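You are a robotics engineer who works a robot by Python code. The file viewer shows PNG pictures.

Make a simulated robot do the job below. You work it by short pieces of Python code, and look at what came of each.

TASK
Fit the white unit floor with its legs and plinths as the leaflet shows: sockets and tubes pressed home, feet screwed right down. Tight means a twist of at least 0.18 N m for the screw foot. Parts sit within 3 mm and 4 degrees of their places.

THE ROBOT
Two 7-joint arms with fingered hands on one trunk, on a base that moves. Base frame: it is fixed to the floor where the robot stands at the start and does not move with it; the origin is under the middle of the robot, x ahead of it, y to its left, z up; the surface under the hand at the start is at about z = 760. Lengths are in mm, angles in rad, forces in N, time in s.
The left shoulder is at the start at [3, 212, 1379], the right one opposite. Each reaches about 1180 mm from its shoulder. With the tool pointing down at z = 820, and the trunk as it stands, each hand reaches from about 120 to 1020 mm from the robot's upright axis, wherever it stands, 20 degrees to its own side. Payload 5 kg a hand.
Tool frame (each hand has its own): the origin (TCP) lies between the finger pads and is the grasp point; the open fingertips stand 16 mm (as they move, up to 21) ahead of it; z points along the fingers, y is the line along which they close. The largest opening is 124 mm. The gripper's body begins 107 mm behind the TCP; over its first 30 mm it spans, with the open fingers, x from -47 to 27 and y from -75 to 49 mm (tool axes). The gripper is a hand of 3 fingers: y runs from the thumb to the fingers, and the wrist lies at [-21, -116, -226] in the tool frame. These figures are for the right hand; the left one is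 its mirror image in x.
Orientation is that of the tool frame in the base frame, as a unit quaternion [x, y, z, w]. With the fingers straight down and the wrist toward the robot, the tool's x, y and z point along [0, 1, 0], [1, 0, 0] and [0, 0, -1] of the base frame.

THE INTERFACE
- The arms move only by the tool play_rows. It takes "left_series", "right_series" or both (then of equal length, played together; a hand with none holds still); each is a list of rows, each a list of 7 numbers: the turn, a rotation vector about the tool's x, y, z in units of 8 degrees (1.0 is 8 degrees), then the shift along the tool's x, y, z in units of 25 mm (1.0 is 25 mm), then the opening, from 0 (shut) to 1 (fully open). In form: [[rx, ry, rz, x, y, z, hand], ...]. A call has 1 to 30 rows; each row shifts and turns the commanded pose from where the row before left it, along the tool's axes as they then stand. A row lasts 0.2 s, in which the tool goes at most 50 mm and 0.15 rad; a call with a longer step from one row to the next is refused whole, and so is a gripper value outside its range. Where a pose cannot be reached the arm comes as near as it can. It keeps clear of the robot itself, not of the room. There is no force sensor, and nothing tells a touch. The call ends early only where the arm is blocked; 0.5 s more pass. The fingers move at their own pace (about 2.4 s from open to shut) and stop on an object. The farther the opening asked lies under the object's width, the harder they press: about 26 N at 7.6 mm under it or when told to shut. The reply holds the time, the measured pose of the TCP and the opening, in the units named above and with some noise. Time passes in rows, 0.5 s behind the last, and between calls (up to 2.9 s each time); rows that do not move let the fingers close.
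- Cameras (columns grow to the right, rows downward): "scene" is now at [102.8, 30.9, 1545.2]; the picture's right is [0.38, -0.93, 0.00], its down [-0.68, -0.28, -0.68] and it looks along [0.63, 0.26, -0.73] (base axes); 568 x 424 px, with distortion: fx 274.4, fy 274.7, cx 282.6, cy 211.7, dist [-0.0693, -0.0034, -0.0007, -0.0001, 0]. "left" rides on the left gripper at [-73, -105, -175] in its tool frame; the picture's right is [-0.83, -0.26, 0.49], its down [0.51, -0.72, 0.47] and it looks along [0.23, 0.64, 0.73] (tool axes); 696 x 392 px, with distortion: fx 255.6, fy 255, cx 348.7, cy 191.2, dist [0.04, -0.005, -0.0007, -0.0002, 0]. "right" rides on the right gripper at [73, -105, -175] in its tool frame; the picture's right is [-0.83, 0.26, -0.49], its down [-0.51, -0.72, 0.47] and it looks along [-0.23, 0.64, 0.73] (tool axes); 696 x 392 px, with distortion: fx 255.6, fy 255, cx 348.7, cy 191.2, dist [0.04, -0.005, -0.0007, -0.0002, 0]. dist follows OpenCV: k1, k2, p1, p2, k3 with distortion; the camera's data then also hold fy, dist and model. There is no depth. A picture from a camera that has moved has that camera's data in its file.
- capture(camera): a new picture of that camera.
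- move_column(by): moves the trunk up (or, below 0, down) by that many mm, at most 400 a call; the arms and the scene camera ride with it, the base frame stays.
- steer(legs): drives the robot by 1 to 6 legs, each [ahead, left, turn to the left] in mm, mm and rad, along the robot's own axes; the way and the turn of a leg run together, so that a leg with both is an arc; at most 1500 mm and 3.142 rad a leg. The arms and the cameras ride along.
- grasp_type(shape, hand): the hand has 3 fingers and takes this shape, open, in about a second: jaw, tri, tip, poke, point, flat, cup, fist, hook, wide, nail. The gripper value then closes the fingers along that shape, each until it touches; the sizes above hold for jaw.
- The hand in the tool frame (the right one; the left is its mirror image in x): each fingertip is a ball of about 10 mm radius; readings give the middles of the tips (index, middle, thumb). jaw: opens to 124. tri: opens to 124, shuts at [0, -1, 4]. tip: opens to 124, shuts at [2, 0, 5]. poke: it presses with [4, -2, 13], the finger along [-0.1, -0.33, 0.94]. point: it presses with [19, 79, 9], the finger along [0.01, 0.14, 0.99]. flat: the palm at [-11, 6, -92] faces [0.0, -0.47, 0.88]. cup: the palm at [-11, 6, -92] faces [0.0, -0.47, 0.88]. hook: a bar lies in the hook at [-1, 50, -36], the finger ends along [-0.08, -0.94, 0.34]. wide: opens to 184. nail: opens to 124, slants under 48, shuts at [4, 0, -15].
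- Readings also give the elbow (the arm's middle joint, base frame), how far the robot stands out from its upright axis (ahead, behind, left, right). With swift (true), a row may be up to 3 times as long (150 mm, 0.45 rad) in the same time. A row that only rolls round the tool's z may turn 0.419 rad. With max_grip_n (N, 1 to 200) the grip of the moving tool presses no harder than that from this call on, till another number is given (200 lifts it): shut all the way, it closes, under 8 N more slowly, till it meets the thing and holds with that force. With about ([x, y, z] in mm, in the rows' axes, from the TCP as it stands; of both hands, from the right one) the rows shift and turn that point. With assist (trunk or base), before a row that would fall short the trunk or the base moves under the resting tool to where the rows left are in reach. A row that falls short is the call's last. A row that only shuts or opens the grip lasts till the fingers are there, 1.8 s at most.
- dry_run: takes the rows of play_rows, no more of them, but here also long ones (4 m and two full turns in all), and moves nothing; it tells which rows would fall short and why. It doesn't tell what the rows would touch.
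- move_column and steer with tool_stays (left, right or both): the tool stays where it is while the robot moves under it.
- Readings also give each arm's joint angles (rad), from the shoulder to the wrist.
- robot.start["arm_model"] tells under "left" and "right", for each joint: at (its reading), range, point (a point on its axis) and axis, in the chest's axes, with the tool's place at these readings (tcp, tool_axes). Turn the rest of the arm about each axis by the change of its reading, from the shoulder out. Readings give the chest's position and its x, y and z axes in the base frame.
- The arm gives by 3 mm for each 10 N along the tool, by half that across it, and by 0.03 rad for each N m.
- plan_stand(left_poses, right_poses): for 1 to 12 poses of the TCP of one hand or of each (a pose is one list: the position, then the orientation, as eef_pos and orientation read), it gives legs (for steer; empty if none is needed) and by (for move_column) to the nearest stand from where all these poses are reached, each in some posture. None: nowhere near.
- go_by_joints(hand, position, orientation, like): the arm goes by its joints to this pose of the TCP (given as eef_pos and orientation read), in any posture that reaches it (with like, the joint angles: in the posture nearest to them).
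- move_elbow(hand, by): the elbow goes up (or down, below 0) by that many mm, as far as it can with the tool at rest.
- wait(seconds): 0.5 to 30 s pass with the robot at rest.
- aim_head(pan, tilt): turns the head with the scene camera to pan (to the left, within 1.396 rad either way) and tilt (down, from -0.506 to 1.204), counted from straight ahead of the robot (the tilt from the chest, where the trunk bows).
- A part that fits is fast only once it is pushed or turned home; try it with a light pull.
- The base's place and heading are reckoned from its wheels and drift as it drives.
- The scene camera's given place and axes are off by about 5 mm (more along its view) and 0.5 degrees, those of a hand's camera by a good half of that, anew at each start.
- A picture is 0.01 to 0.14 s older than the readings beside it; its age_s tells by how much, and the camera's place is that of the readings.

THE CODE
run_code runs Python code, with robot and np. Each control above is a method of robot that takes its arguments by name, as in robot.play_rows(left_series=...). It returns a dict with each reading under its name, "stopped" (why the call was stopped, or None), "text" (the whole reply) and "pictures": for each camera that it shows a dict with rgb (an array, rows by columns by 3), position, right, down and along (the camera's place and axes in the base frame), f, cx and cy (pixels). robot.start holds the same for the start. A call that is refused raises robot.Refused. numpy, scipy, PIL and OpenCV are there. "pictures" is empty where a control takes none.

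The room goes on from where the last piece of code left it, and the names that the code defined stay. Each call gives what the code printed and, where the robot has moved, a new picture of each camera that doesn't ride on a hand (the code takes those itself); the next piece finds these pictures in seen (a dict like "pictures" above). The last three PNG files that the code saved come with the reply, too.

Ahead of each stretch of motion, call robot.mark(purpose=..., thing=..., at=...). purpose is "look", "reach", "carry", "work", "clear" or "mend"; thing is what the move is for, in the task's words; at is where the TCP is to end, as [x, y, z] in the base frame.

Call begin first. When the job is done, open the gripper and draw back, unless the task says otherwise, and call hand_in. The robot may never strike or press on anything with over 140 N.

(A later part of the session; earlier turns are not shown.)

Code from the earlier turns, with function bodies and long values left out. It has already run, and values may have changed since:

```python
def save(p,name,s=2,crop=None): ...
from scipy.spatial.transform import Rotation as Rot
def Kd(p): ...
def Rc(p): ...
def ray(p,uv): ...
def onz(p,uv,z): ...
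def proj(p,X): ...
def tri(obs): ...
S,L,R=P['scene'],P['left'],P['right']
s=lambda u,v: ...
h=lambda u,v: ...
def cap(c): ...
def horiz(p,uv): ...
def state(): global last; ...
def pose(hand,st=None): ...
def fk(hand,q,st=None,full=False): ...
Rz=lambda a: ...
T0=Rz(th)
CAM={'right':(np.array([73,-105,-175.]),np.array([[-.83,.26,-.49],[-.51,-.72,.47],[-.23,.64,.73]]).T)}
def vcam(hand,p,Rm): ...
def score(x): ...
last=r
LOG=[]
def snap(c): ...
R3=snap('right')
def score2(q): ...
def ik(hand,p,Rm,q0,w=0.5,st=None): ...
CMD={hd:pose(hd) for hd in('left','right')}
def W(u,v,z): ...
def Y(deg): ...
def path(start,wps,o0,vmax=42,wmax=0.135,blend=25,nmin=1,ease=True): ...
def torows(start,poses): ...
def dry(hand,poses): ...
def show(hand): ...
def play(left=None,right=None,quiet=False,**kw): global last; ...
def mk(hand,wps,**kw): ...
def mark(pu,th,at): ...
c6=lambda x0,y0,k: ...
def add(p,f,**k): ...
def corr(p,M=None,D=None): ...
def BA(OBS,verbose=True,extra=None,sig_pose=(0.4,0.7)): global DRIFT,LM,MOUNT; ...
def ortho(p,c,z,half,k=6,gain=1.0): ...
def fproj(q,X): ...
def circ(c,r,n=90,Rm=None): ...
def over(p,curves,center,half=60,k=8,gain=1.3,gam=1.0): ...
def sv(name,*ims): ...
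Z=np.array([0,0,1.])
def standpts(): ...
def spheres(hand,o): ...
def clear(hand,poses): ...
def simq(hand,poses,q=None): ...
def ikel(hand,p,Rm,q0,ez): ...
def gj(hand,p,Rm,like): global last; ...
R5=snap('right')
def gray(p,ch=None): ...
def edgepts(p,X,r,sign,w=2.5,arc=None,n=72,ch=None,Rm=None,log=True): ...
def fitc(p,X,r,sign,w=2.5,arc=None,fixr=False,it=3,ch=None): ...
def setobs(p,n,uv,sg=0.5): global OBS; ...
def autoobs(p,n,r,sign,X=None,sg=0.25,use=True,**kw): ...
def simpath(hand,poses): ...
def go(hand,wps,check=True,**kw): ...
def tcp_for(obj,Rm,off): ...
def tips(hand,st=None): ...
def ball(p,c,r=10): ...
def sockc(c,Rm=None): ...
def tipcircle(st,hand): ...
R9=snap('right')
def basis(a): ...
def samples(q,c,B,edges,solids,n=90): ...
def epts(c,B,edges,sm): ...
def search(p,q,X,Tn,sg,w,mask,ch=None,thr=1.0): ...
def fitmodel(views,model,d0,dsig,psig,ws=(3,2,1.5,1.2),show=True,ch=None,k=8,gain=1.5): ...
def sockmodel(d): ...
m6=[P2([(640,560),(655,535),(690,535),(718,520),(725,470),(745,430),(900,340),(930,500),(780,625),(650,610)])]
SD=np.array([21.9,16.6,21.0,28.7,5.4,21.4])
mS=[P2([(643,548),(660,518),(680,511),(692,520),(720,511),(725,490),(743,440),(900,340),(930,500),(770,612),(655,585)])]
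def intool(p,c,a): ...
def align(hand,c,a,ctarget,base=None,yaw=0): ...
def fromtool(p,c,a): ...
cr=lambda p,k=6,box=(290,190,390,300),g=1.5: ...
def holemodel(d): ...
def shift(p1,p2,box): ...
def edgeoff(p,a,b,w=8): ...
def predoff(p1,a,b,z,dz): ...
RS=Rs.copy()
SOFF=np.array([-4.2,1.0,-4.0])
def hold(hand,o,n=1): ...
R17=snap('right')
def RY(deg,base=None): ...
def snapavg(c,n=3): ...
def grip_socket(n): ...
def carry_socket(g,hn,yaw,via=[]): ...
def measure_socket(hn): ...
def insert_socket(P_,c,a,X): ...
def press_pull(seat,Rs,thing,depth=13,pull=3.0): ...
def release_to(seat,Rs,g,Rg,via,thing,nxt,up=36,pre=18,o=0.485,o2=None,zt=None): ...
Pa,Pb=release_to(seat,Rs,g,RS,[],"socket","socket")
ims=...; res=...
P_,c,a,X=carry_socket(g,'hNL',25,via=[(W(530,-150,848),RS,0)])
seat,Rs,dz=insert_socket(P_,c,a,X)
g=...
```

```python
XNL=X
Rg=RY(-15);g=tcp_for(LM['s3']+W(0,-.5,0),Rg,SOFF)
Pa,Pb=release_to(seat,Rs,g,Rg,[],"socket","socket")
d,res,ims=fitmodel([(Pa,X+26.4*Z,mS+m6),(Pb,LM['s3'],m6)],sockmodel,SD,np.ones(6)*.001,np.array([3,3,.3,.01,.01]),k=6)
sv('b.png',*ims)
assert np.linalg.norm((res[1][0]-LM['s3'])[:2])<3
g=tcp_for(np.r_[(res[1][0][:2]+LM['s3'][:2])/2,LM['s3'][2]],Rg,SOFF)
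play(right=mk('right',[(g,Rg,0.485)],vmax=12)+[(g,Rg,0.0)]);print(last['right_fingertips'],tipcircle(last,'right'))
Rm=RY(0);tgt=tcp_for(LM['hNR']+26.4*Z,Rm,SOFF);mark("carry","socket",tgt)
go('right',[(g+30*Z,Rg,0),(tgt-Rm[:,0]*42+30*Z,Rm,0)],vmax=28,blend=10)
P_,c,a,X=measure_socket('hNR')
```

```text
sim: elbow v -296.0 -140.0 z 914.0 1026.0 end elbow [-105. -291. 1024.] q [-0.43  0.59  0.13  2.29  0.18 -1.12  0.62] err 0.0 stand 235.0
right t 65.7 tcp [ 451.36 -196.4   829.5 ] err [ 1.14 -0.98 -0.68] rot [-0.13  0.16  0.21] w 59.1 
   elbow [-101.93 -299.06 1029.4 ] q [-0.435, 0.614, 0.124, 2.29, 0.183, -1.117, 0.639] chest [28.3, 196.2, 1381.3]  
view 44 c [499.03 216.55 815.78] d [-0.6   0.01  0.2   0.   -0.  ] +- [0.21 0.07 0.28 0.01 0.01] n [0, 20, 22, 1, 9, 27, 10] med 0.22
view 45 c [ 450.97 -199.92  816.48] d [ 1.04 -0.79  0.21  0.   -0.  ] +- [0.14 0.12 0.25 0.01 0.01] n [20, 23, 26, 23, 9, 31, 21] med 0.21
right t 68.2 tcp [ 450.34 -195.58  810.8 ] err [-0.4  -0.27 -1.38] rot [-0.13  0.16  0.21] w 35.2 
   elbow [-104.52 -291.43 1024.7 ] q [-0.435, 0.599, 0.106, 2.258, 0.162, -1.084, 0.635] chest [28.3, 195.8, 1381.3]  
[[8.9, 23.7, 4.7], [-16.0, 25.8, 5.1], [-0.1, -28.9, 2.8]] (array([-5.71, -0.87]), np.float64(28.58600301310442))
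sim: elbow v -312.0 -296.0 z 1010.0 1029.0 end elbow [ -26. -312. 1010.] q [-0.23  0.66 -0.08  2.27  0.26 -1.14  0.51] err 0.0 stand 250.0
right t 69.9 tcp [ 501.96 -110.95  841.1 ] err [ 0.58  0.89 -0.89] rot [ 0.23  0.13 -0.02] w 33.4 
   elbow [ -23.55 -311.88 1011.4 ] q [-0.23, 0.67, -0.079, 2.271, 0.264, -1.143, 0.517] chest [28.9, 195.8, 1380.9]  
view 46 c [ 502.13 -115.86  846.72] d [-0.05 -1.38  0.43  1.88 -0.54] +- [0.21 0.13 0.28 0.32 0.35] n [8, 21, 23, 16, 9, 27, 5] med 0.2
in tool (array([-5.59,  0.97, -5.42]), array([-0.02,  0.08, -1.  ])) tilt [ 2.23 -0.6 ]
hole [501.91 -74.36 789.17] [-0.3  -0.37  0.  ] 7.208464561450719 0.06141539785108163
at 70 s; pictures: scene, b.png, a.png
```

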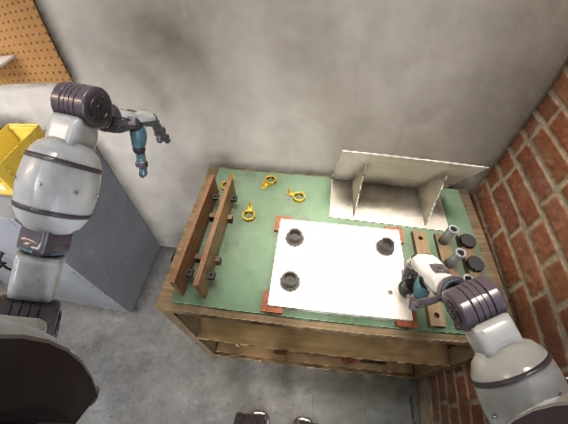

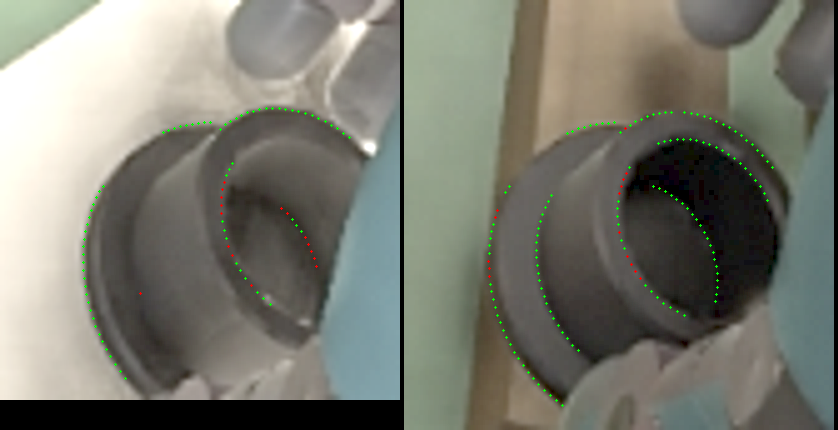

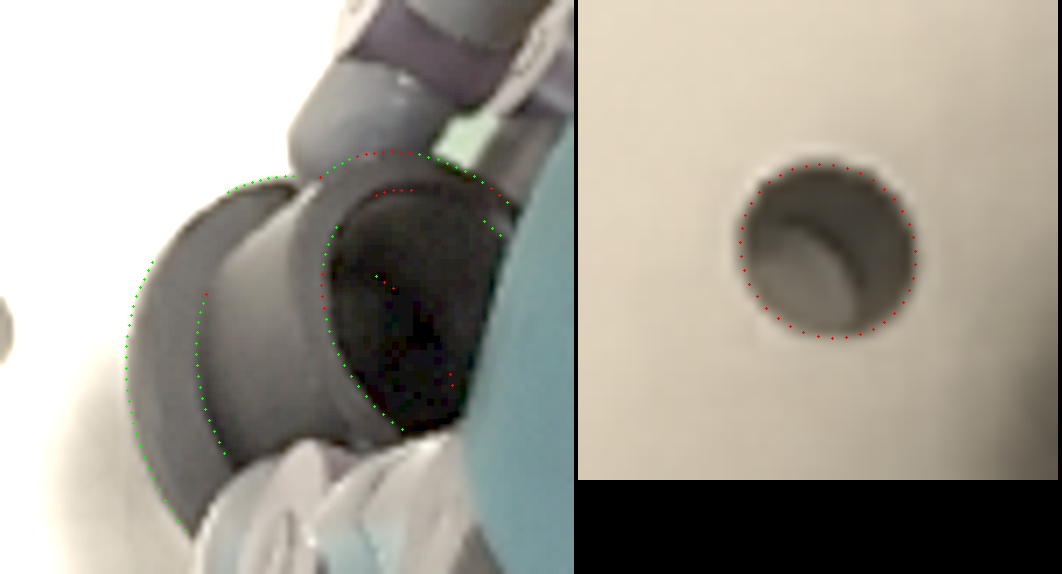

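```python
seat,Rs,dz=insert_socket(P_,c,a,X)
if dz<10.3:
    P1,P2=press_pull(seat,Rs,"socket");sv('b.png',cr(P_,g=1.3),cr(P1,g=1.3),cr(P2,g=1.3))
else:
    P1=snap('right');sv('b.png',cr(P_,g=1.3),cr(P1,g=1.3))
def tubemodel(d):
    ro,ri,Ln,dp=d
    return [(ri,0,'all',0),(ro,0,'back',0),(ro,0,'near',-1),(ro,-Ln,'near',0),(ri,-dp,'far',0)],[(ro,ri,-dp,0,1.2),(ro,-5,-Ln,-dp,0.5)]
d,res,ims=fitmodel([(R9,LM['t1'],None),(R5,LM['t2'],None),(R,LM['t1'],None),(R3,LM['t0'],None)],tubemodel,[16,10.3,68,20],np.array([1,1,4,5]),np.array([3,3,.01,.01,.01]),k=5,gain=1.3)
sv('a.png',*ims)
sv('c.png',cr(R9,8,(420,320,540,392),2),cr(R17,8,(400,250,490,360),2))
```

```text
right t 71.7 tcp [502.25 -69.34 819.1 ] err [0.69 1.13 1.78] rot [0.21 0.14 0.07] w 34.0 
   elbow [ -25.74 -279.15  986.7 ] q [-0.208, 0.586, -0.164, 2.25, 0.147, -1.138, 0.525] chest [28.6, 196.0, 1380.9]  
above seat 8.275483506666774
right t 73.2 tcp [501.17 -70.93 810.1 ] err [-0.38 -0.47 12.28] rot [ 0.36 -0.19 -0.09] w 34.0 
   elbow [ -28.98 -276.59  987.  ] q [-0.213, 0.578, -0.169, 2.229, 0.134, -1.112, 0.524] chest [26.7, 198.1, 1381.3]  
right t 74.4 tcp [502.79 -69.9  810.4 ] err [ 1.24  0.56 -3.42] rot [ 0.22  0.3  -0.1 ] w 32.3 
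   elbow [ -25.98 -274.9   986.4 ] q [-0.208, 0.581, -0.168, 2.238, 0.141, -1.127, 0.524] chest [30.0, 197.6, 1379.6]  
pressed [-0.38 -0.47 -0.72] pulled [ 1.24  0.56 -0.42]
dims [15.9  10.25 72.72 18.21] [0.03 0.04 0.14 0.23]
view 24 c [ 618.97 -275.27  857.14] d [-0.46  0.05 -0.   -0.    0.  ] +- [0.05 0.07 0.01 0.01 0.01] n [46, 38, 31, 30, 0] med 0.2
view 20 c [ 534.49 -274.86  857.14] d [-0.04  1.42  0.    0.   -0.  ] +- [0.06 0.06 0.01 0.01 0.01] n [46, 40, 29, 28, 12] med 0.1
view None c [ 619.74 -274.99  857.14] d [ 0.31  0.33  0.    0.   -0.  ] +- [0.08 0.1  0.01 0.01 0.01] n [46, 44, 18, 15, 14] med 0.3
view 2 c [ 704.63 -272.12  857.12] d [ 0.58  1.79  0.   -0.   -0.  ] +- [0.08 0.09 0.01 0.01 0.01] n [46, 39, 30, 29, 12] med 0.1
at 74 s; pictures: scene, b.png, a.png, c.png
```

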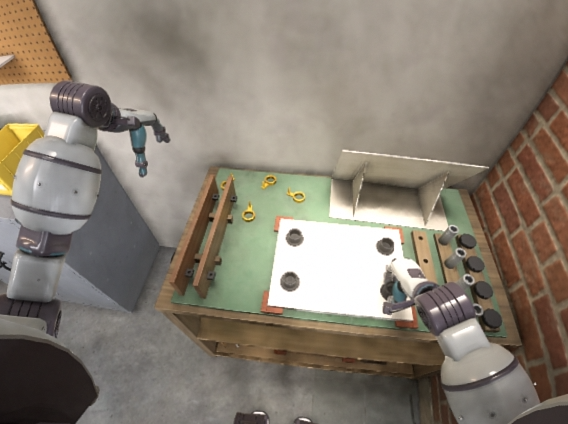

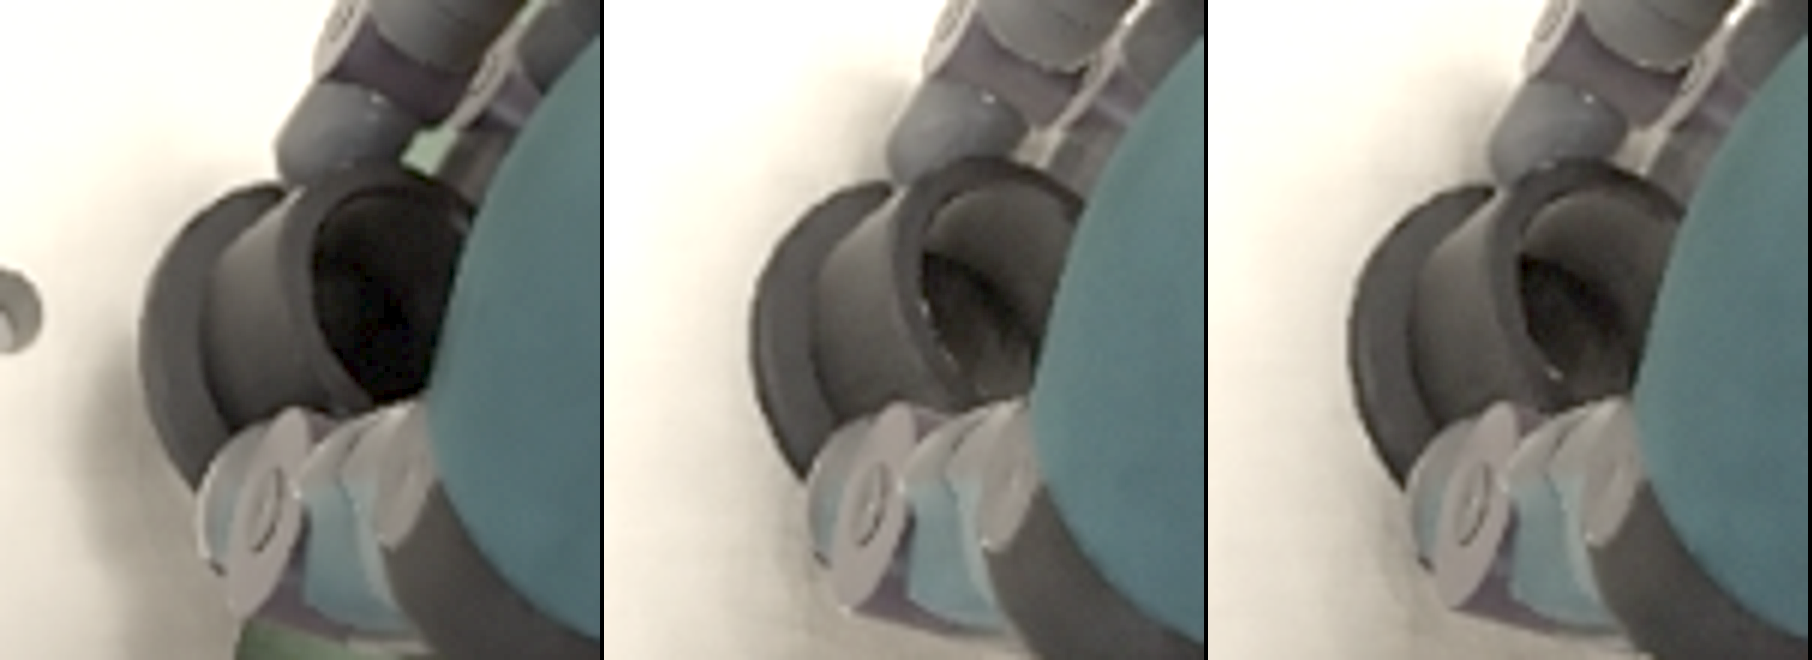

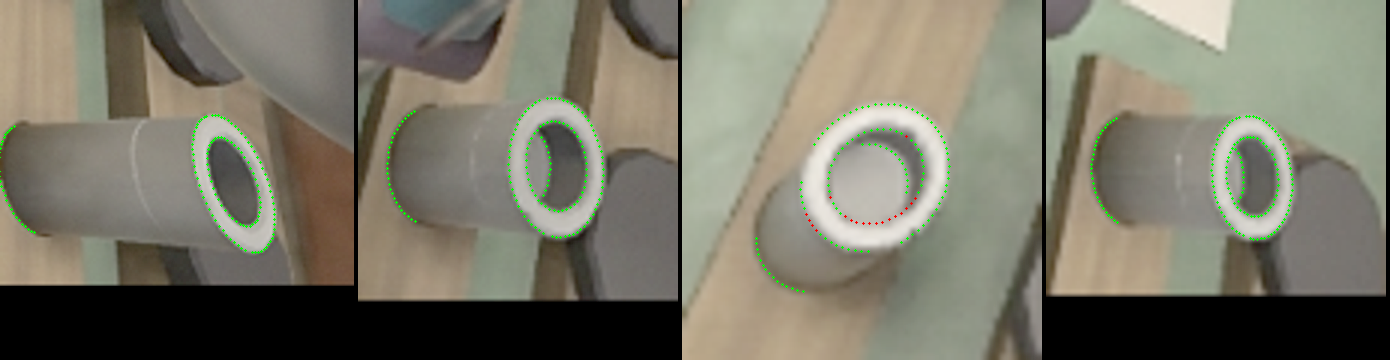

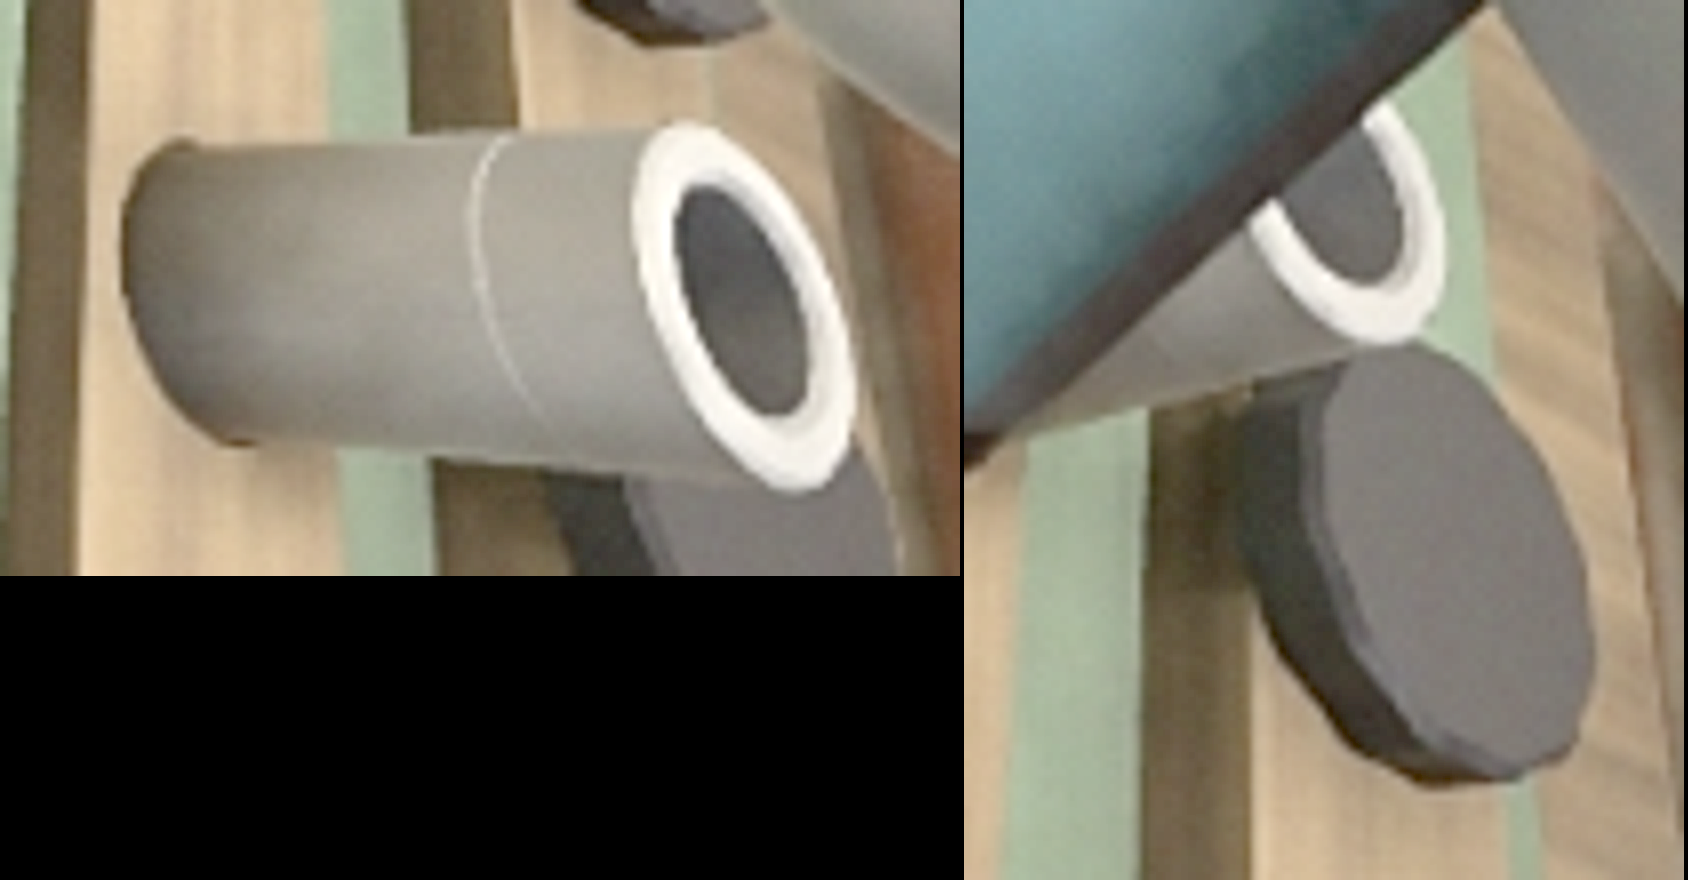

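```python
SK={'FR':W(651.6,-72.8,815.6),'FL':W(648.0,217.7,815.6),'NL':W(499.3,216.5,815.6),'NR':W(502.0,-74.3,815.6)}
TOFF=np.array([-4.5,-0.5,-11.0])
Rg=Y(-15);g=tcp_for(LM['t1']+W(0,.2,0),Rg,TOFF)
mark("clear","socket",seat+36*Z)
play(right=[(seat,Rs,0),(seat,Rs,.485)],quiet=True);Pa=snapavg('right')
mark("reach","tube",g)
go('right',[(seat+45*Z,Rs,.485),(W(545,-150,885),Y(-7),.42),(g+42*Z,Rg,.42),(g+26*Z,Rg,.42)],vmax=36,blend=12)
Pb=snapavg('right');save(Pb,'a.png',2)
TD=np.array([15.9,10.25,72.7,18.2])
d,res,ims=fitmodel([(Pb,LM['t1'],m6)],tubemodel,TD,np.ones(4)*.001,np.array([3,3,.3,.01,.01]),k=8,gain=1.3)
d,res2,ims2=fitmodel([(Pa,SK['NR'],mS+m6),(Pb,SK['FR'],None)],sockmodel,SD,np.ones(6)*.001,np.array([3,3,.3,.01,.01]),k=6)
sv('b.png',*ims,*ims2)
```

```text
sim: elbow v -337.0 -280.0 z 988.0 1021.0 end elbow [  74. -334. 1018.] q [ 0.03  0.72  0.06  1.97  0.44 -1.24  0.5 ] err 0.0 stand 114.0
right t 78.6 tcp [ 621.17 -270.43  872.3 ] err [0.09 0.47 0.16] rot [0.19 0.13 0.21] w 52.2 
   elbow [  74.38 -336.38 1019.9 ] q [0.026, 0.719, 0.056, 1.963, 0.45, -1.237, 0.497] chest [28.5, 198.4, 1381.0]  
view 50 c [ 618.48 -275.97  856.93] d [-0.95 -0.65 -0.2  -0.   -0.  ] +- [0.12 0.13 0.25 0.01 0.01] n [45, 21, 19, 26, 14] med 0.11
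view 49 c [502.87 -73.46 815.77] d [ 0.87  0.84  0.17  0.   -0.  ] +- [0.2  0.09 0.27 0.01 0.01] n [0, 19, 22, 15, 10, 27, 0] med 0.19
view 50 c [652.56 -74.72 814.74] d [ 0.96 -1.92 -0.86  0.    0.  ] +- [0.09 0.09 0.19 0.01 0.01] n [30, 29, 55, 21, 17, 47, 24] med 0.22
at 79 s; pictures: scene, a.png, b.png
```

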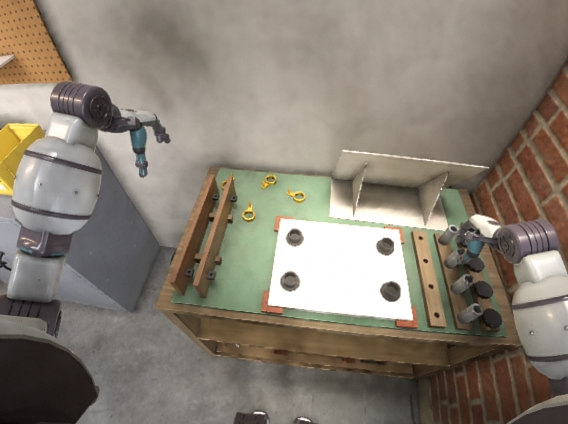

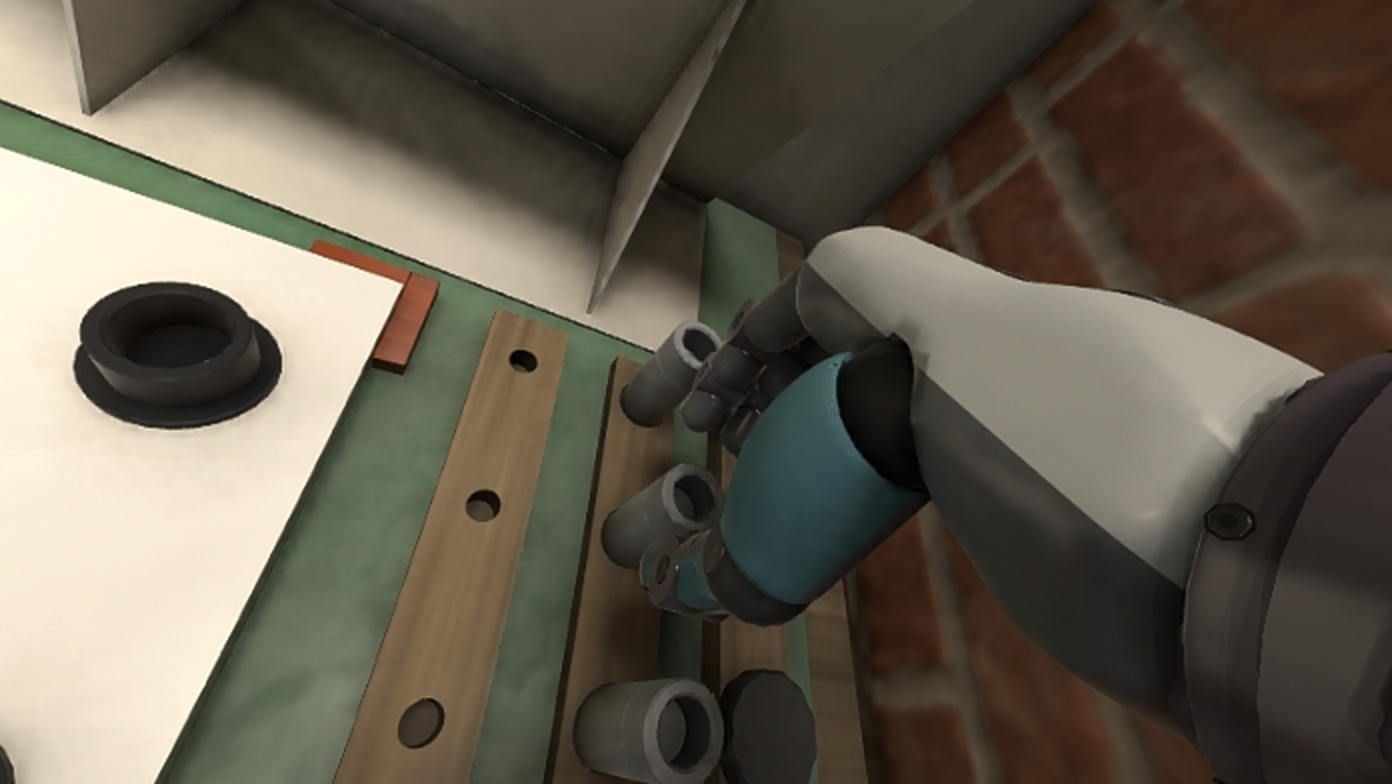

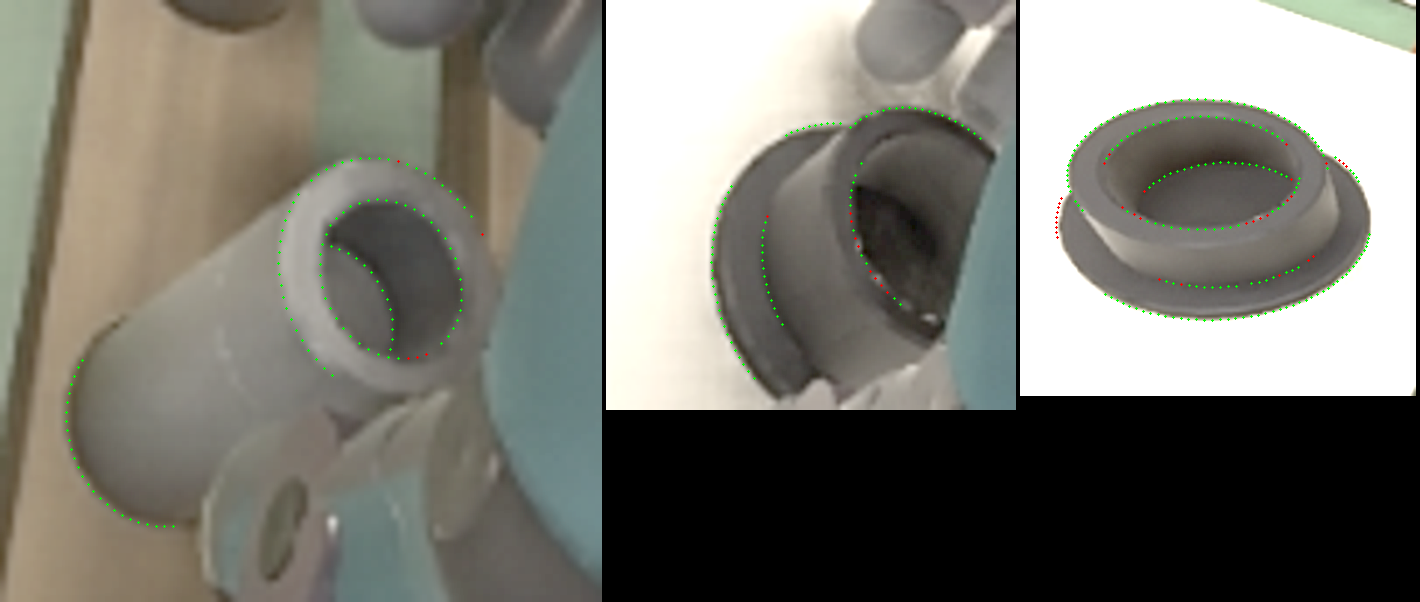

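```python
g=tcp_for(LM['t1']+W(-.5,-.2,0),Rg,TOFF)
play(right=mk('right',[(g,Rg,0.42)],vmax=14)+[(g,Rg,0.0)]);print(last['right_fingertips'],tipcircle(last,'right'))
Pg=snapavg('right')
Rm=Y(20);tgt=tcp_for(SK['FL']+(84-21.4)*Z,Rm,TOFF);mark("carry","tube",tgt)
go('right',[(g+58*Z,Rg,0),(W(610,-100,910),Y(0),0),(tgt-Rm[:,0]*46+34*Z,Rm,0)],vmax=36,blend=12)
P_=snapavg('right');print(last['right_fingertips'],tipcircle(last,'right'))
sv('a.png',cr(Pg,7,(270,190,390,320),1.3),cr(P_,7,(250,190,390,320),1.3))
```

```text
right t 81.3 tcp [ 619.47 -271.25  846.1 ] err [-1.11  0.05 -0.04] rot [0.09 0.06 0.21] w 21.9 
   elbow [  71.01 -328.47 1012.9 ] q [0.016, 0.7, 0.042, 1.927, 0.428, -1.189, 0.49] chest [28.8, 198.2, 1381.0]  
[[8.9, 17.6, 4.0], [-16.0, 19.8, 4.5], [-0.1, -23.2, 2.8]] (array([-5.26, -0.67]), np.float64(23.11477115931075))
sim: elbow v -341.0 -147.0 z 954.0 1025.0 end elbow [ 252. -147.  954.] q [ 0.46  0.32 -0.59  1.97  0.26 -1.44  0.36] err 0.0 stand 90.0
right t 85.0 tcp [663.06 178.07 901.  ] err [ 0.39 -0.81 -0.2 ] rot [ 0.34 -0.12  0.21] w 19.7 
   elbow [ 251.95 -146.71  953.2 ] q [0.456, 0.318, -0.59, 1.97, 0.264, -1.433, 0.36] chest [28.6, 197.9, 1381.0]  
[[8.8, 17.1, 4.1], [-15.6, 19.2, 5.7], [-0.1, -23.2, 2.8]] (array([-5.05, -0.97]), np.float64(22.768742553038596))
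at 85 s; pictures: scene, a.png
```

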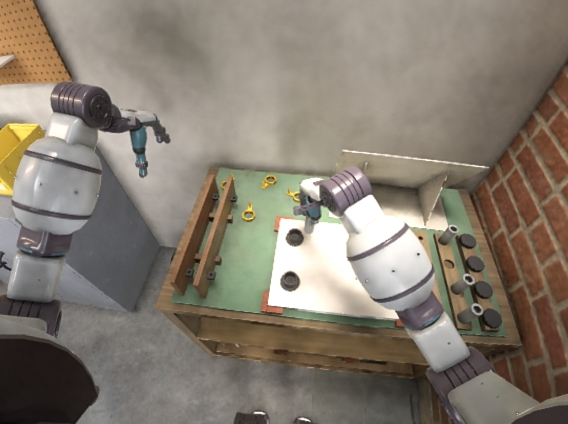

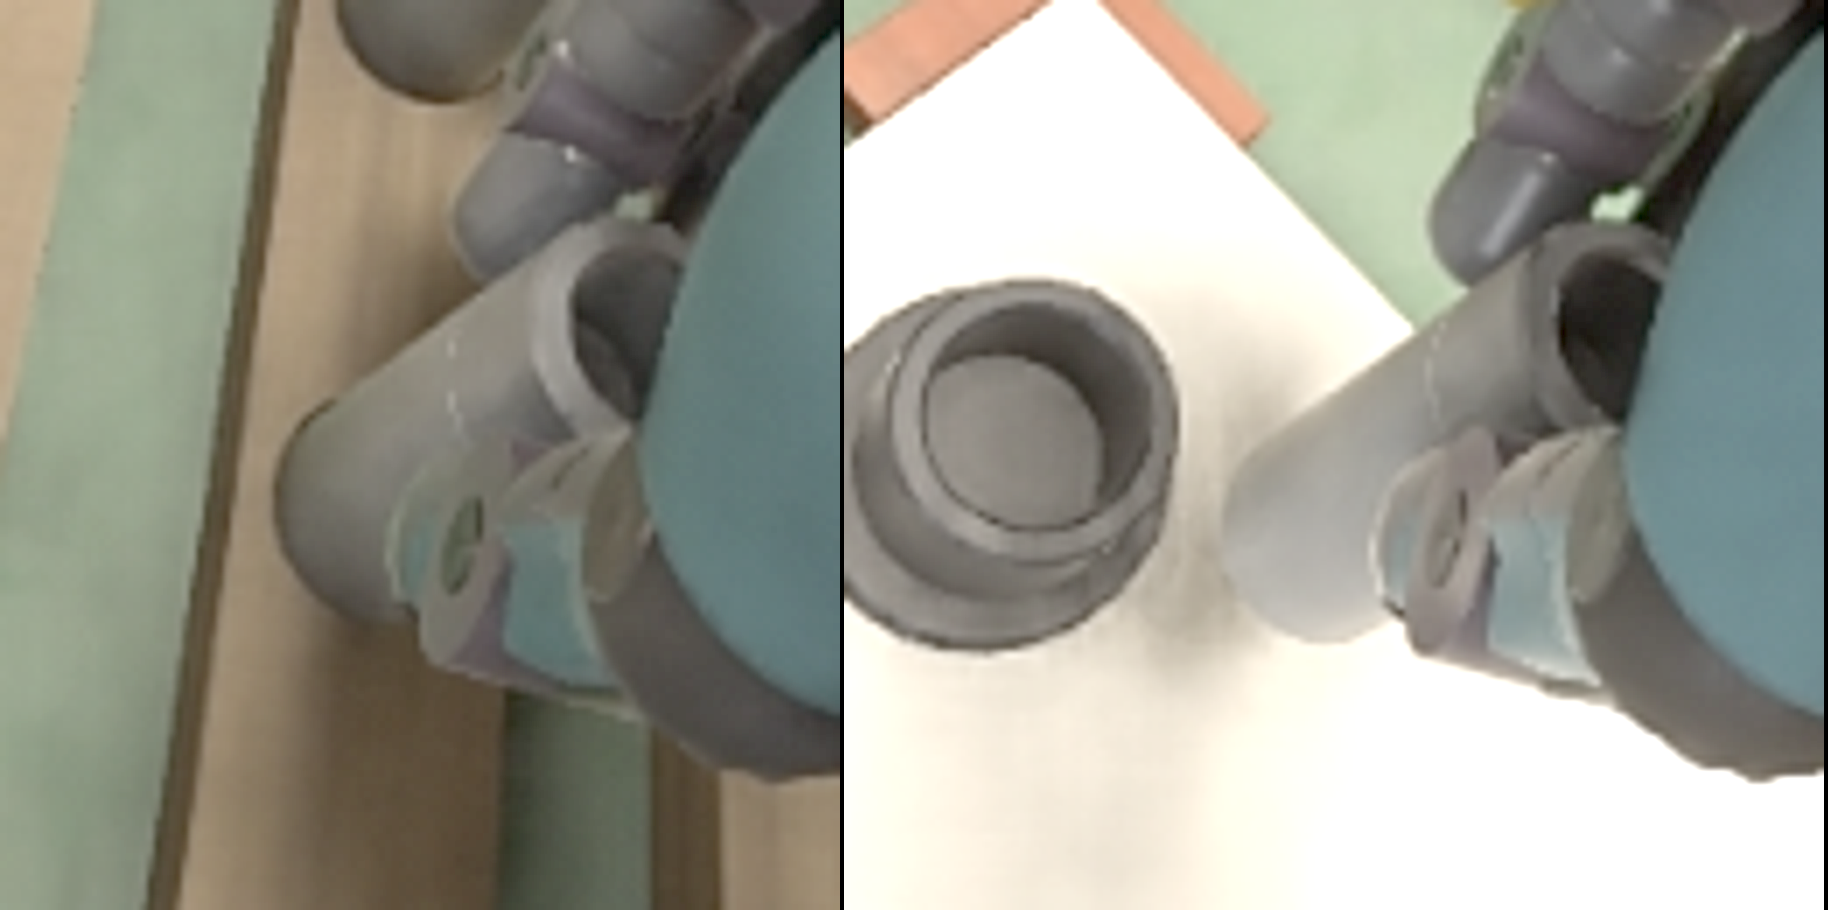

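```python
_samples=samples
def samples(q,c,B,edges,solids,n=90):
    ce=[(e if e[2]!='sil' else None) for e in edges];out=[]
    idx=[i for i,e in enumerate(ce) if e];sm=_samples(q,c,B,[edges[i] for i in idx],solids,n)
    for ei,a in sm: out.append((idx[int(ei)],a,0,0))
    cam=(q['position']-c)@B;a0=np.arctan2(cam[1],cam[0])
    for i,e in enumerate(edges):
        if e[2]=='sil':
            da=np.arccos(min(1,e[0]/np.hypot(*cam[:2])))
            for sgn in(1,-1):
                for t in np.linspace(0.04,0.96,25): out.append((i,a0+sgn*da,t,sgn))
    return np.array(out)
def epts(c,B,edges,sm):
    E=np.array([(e[0],e[1],e[1]) if e[2]!='sil' else (e[0],e[1][0],e[1][1]) for e in edges],float)[sm[:,0].astype(int)];a=sm[:,1]
    Tn=np.stack([-np.sin(a),np.cos(a),0*a],-1);k=sm[:,3]!=0;Tn[k]=sm[k,3:4]*[0,0,1]
    return c+np.stack([E[:,0]*np.cos(a),E[:,0]*np.sin(a),E[:,1]+(E[:,2]-E[:,1])*sm[:,2]],-1)@B.T,Tn@B.T
def tubemodel(d):
    ro,ri,Ln,dp=d
    return [(ri,0,'all',0),(ro,0,'back',0),(ro,0,'near',0),(ro,-Ln,'near',0),(ri,-dp,'far',0),(ro,(-1,-Ln+1),'sil',0)],[(ro,ri,-dp,0,1.2),(ro,-5,-Ln,-dp,0.5)]
mT=[np.array([(325,268),(329,257),(342,249),(349,253),(360,250),(363,234),(372,215),(450,170),(465,250),(385,303),(331,286)],np.float32)]
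c0,a0=fromtool(P_,TOFF,np.array([0,0,-1.]))
d,res,ims=fitmodel([(Pg,LM['t1'],mT)],tubemodel,[15.9,10.25,75,18.2],np.array([.01,.01,3,.01]),np.array([3,3,.3,2,2]),k=8,gain=1.3)
print(intool(Pg,*res[0]))
allims=ims
for L0 in(78,80,82,84):
    d,res,ims=fitmodel([(P_,c0,mT,a0)],tubemodel,[15.9,10.25,L0,18.2],np.array([.01,.01,2,.01]),np.array([3,3,.3,2,2]),k=8,gain=1.0)
    c,a=res[0];print(intool(P_,c,a),'bottom',(c-a*d[2])@T0)
d2,res2,ims2=fitmodel([(P_,SK['FL'],None)],sockmodel,SD,np.ones(6)*.001,np.array([3,3,.3,.01,.01]),k=8)
sv('a.png',*allims,*ims,*ims2)
```

```text
dims [15.9  10.25 71.32 18.2 ] [0.01 0.01 0.77 0.01]
view 51 c [ 619.02 -274.96  857.07] d [-0.41  0.36 -0.07  0.57 -1.21] +- [0.18 0.17 0.29 0.24 0.24] n [17, 13, 16, 28, 7, 25] med 0.1
(array([ -5.5 ,  -0.81, -12.99]), array([-0.02,  0.01, -1.  ]))
dims [15.9  10.25 80.75 18.2 ] [0.01 0.01 0.8  0.01]
view 52 c [666.15 175.75 911.28] d [ 1.53 -1.44  0.02  2.74 -0.95] +- [0.23 0.08 0.29 0.29 0.11] n [21, 12, 17, 28, 7, 26] med 0.1
(array([ -6.38,   0.43, -11.03]), array([-0.03,  0.04, -1.  ])) bottom [662.34 177.37 830.63]
dims [15.9  10.25 81.22 18.2 ] [0.01 0.01 0.82 0.01]
view 52 c [666.18 175.74 911.26] d [ 1.55 -1.45  0.01  2.6  -0.93] +- [0.23 0.08 0.29 0.29 0.11] n [21, 12, 17, 28, 7, 26] med 0.11
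(array([ -6.4 ,   0.45, -11.01]), array([-0.03,  0.04, -1.  ])) bottom [662.55 177.35 830.14]
dims [15.9  10.25 81.8  18.2 ] [0.01 0.01 0.87 0.01]
view 52 c [666.22 175.73 911.23] d [ 1.59 -1.46 -0.02  2.41 -0.89] +- [0.23 0.08 0.29 0.3  0.11] n [21, 12, 17, 28, 8, 26] med 0.11
(array([ -6.43,   0.49, -10.98]), array([-0.03,  0.03, -1.  ])) bottom [662.83 177.3  829.52]
dims [15.9  10.25 82.24 18.2 ] [0.01 0.01 0.92 0.01]
view 52 c [666.24 175.72 911.21] d [ 1.61 -1.47 -0.04  2.27 -0.86] +- [0.23 0.08 0.29 0.32 0.11] n [21, 12, 17, 28, 7, 26] med 0.1
(array([ -6.44,   0.5 , -10.96]), array([-0.03,  0.03, -1.  ])) bottom [663.04 177.26 829.05]
view 52 c [650.01 219.15 815.99] d [ 2.01  1.45  0.39 -0.    0.  ] +- [0.1  0.06 0.24 0.01 0.01] n [32, 26, 57, 32, 20, 39, 29] med 0.16
at 85 s; pictures: a.png
```

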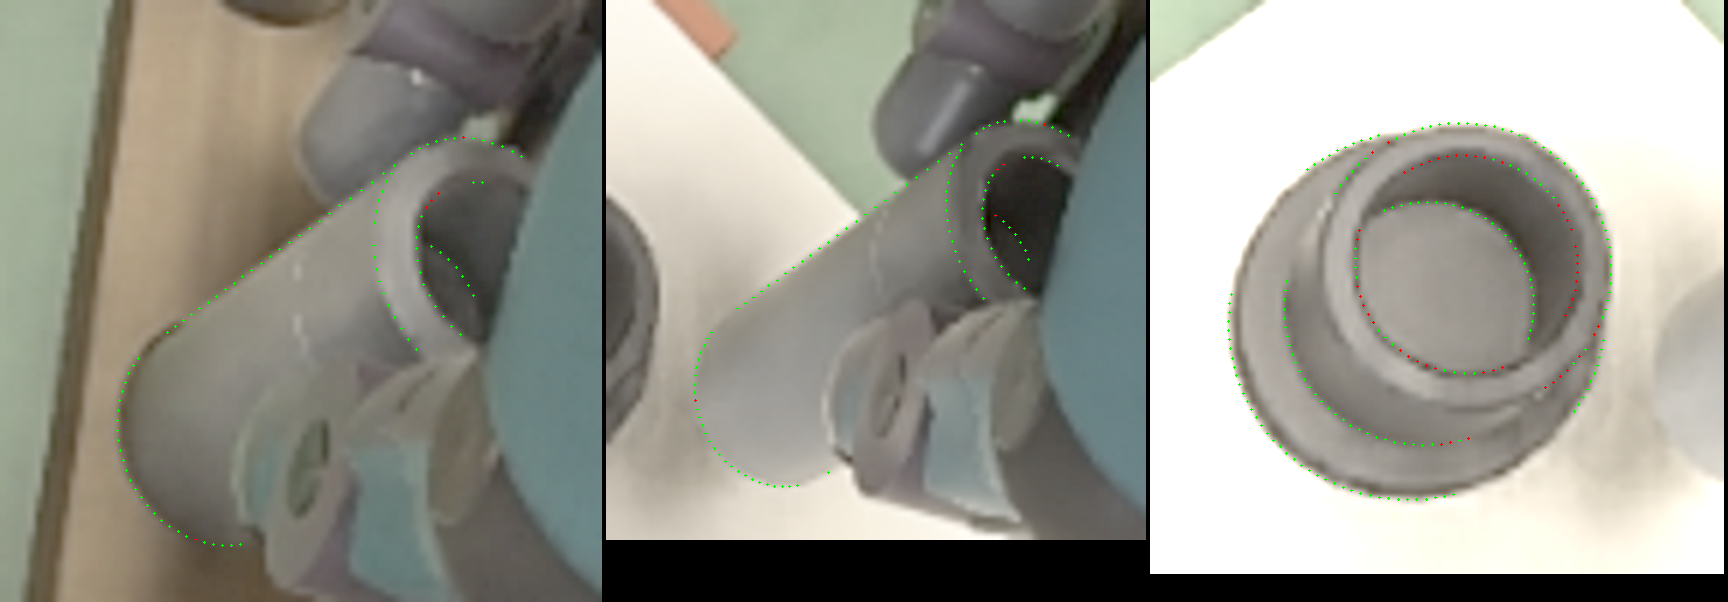

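```python
mm=np.array([pose('right',p['st'])[1].T@(p['position']-pose('right',p['st'])[0]) for p in LOG[20:] if p['cam']=='right']);print(mm.mean(0),mm.std(0))
rr=Rot.from_matrix([pose('right',p['st'])[1].T@Rc(p) for p in LOG[20:] if p['cam']=='right']).mean().as_matrix()
CAM['right']=(mm.mean(0),rr)
TL_=82.0
def measure_tube(P_,key,ztool=-11.5):
    c0,a0=fromtool(P_,np.array([-5.3,1,ztool]),np.array([-.02,.02,-1.]))
    d,res,ims=fitmodel([(P_,c0,mT,a0)],tubemodel,[15.9,10.25,TL_,18.2],np.array([.01,.01,.01,.01]),np.array([3,3,.3,2,2]),k=8,gain=1.0)
    c,a=res[0];print(intool(P_,c,a),'bottom',(c-a*TL_)@T0,'tilt',np.degrees(a@T0)[:2])
    d2,res2,ims2=fitmodel([(P_,SK[key],None)],sockmodel,SD,np.ones(6)*.001,np.array([3,3,.2,.01,.01]),k=8)
    sv('a.png',*ims,*ims2);return c,a,res2[0][0]
def insert_tube(c,a,X,ins=8):
    seat,Rs=align('right',c-a*TL_,a,X-21.4*Z)
    pa=mk('right',[(seat+27*Z,Rs,0)],vmax=22);pa+=path(pa[-1][:2],[(seat+(21.4-ins)*Z,Rs,0)],0,vmax=4,ease=False)
    play(right=pa);dz=(pose('right')[0]-seat)[2];print('above seat',dz)
    return seat,Rs,dz
c,a,X=measure_tube(P_,'FL')
seat,Rs,dz=insert_tube(c,a,X)
P1=snapavg('right');sv('b.png',cr(P_,7,(270,190,390,320),1.1),cr(P1,7,(270,190,390,320),1.1))
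```

```text
[  73.38 -105.43 -174.79] [1.06 0.89 0.95]
view 52 c [665.01 175.86 912.88] d [-1.21 -0.07 -0.17  0.63 -0.1 ] +- [0.23 0.08 0.29 0.12 0.09] n [20, 12, 17, 28, 7, 26] med 0.11
(array([ -4.94,  -0.16, -11.34]), array([-0.03,  0.03, -1.  ])) bottom [662.22 177.42 830.94] tilt [ 1.95 -1.09]
view 52 c [650.08 219.15 815.81] d [ 2.08  1.45  0.21 -0.    0.  ] +- [0.08 0.06 0.18 0.01 0.01] n [32, 26, 57, 32, 20, 39, 29] med 0.15
right t 87.0 tcp [647.49 221.9  877.5 ] err [-0.64 -0.05 -0.5 ] rot [0.07 0.27 0.05] w 19.2 
   elbow [ 241.66 -124.78  941.9 ] q [0.438, 0.269, -0.67, 1.953, 0.145, -1.407, 0.408] chest [29.1, 198.2, 1380.8]  
above seat 12.899470199543089
at 87 s; pictures: scene, a.png, b.png
```

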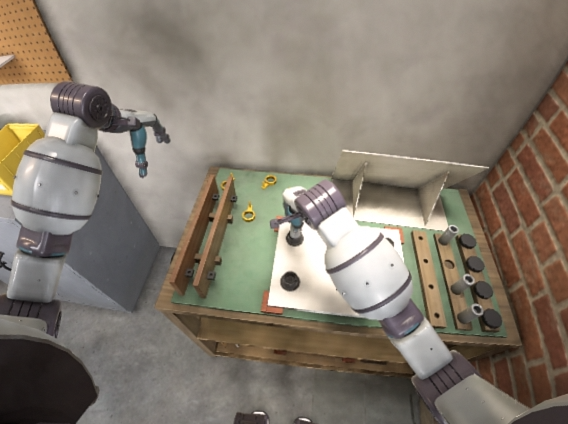

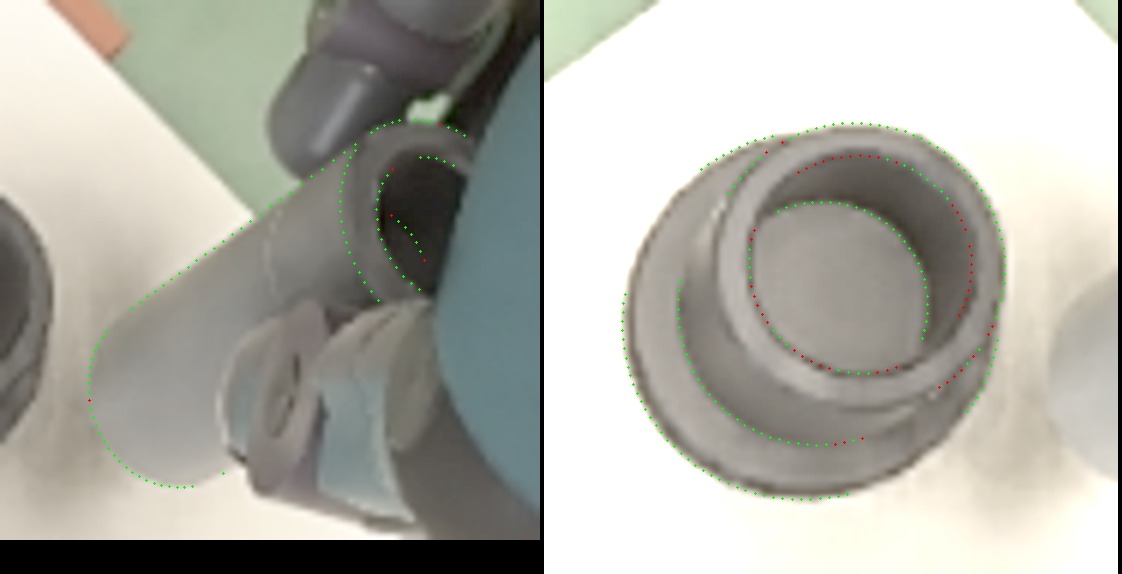

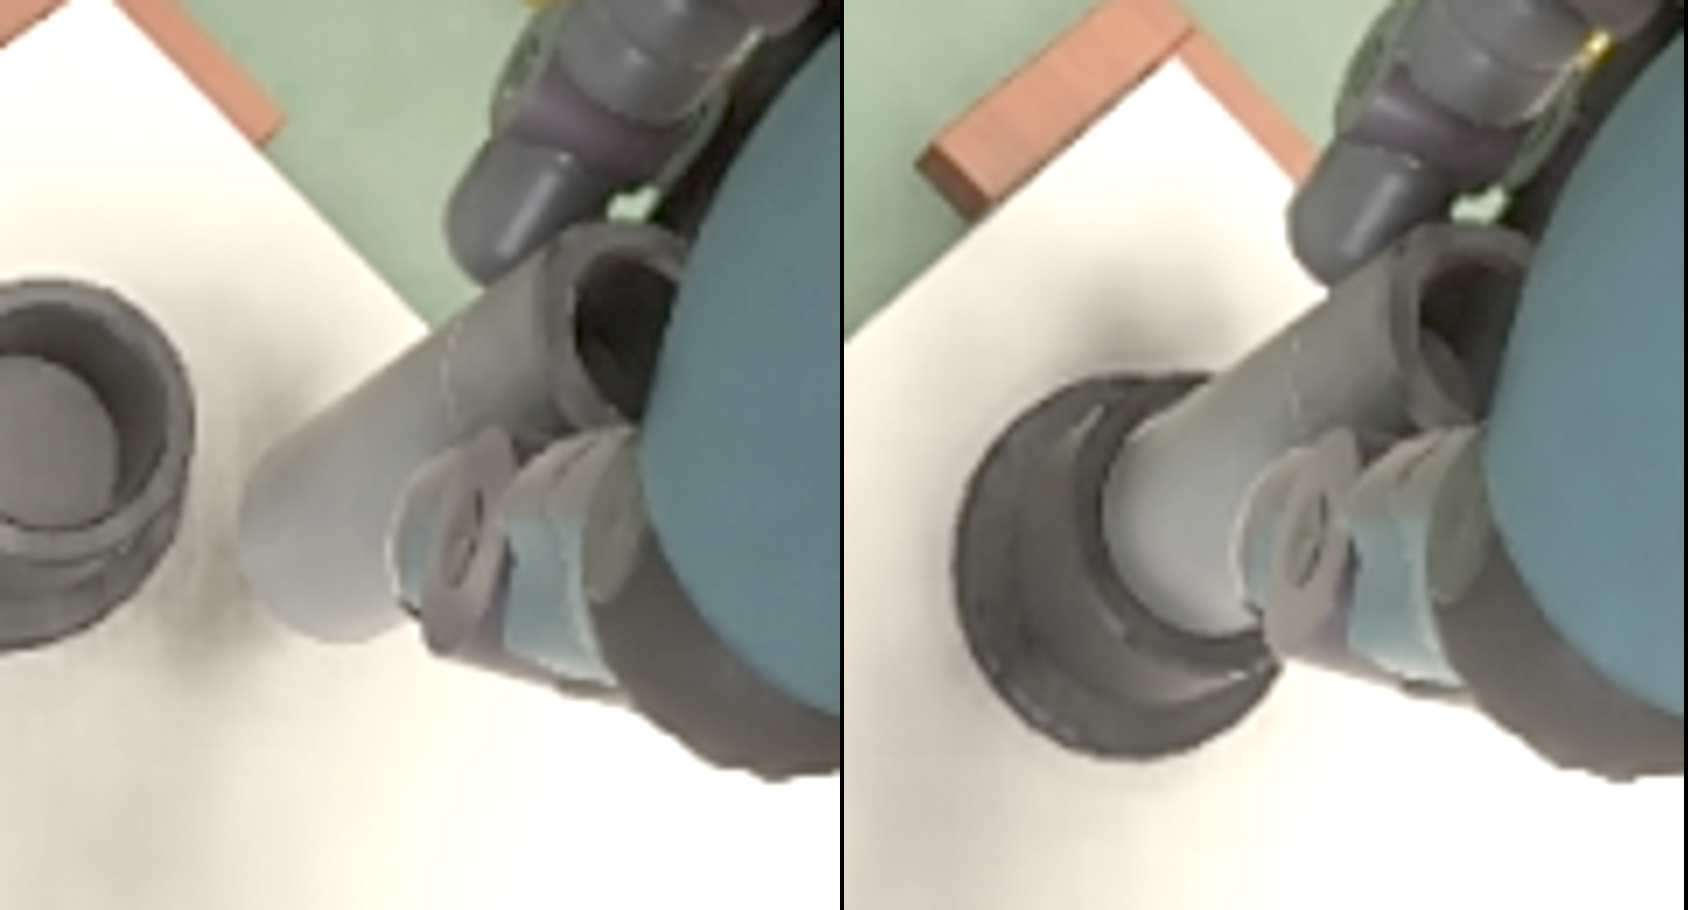

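```python
mark("work","tube",seat)
go('right',[(seat-12*Z,Rs,0)],vmax=5,check=False);print('above seat',(pose('right')[0]-seat)@T0,last['right_fingertips'])
P2=snapavg('right');sv('b.png',cr(P1,7,(270,190,390,320),1.1),cr(P2,7,(270,190,390,320),1.1))
print('tube top shift px',shift(P1,P2,(345,222,363,248)))
```

```text
right t 88.9 tcp [648.03 222.24 864.9 ] err [-0.1  0.3 12.3] rot [ 0.24 -0.44  0.06] w 20.1 
   elbow [ 237.78 -120.63  940.5 ] q [0.422, 0.271, -0.675, 1.932, 0.131, -1.367, 0.408] chest [25.7, 197.7, 1380.4]  
above seat [-0.1  0.3  0.3] [[9.0, 16.0, 4.0], [-15.5, 18.2, 4.2], [-0.1, -23.7, 3.3]]
tube top shift px [ 1.63 -0.33]
at 89 s; pictures: scene, b.png
```

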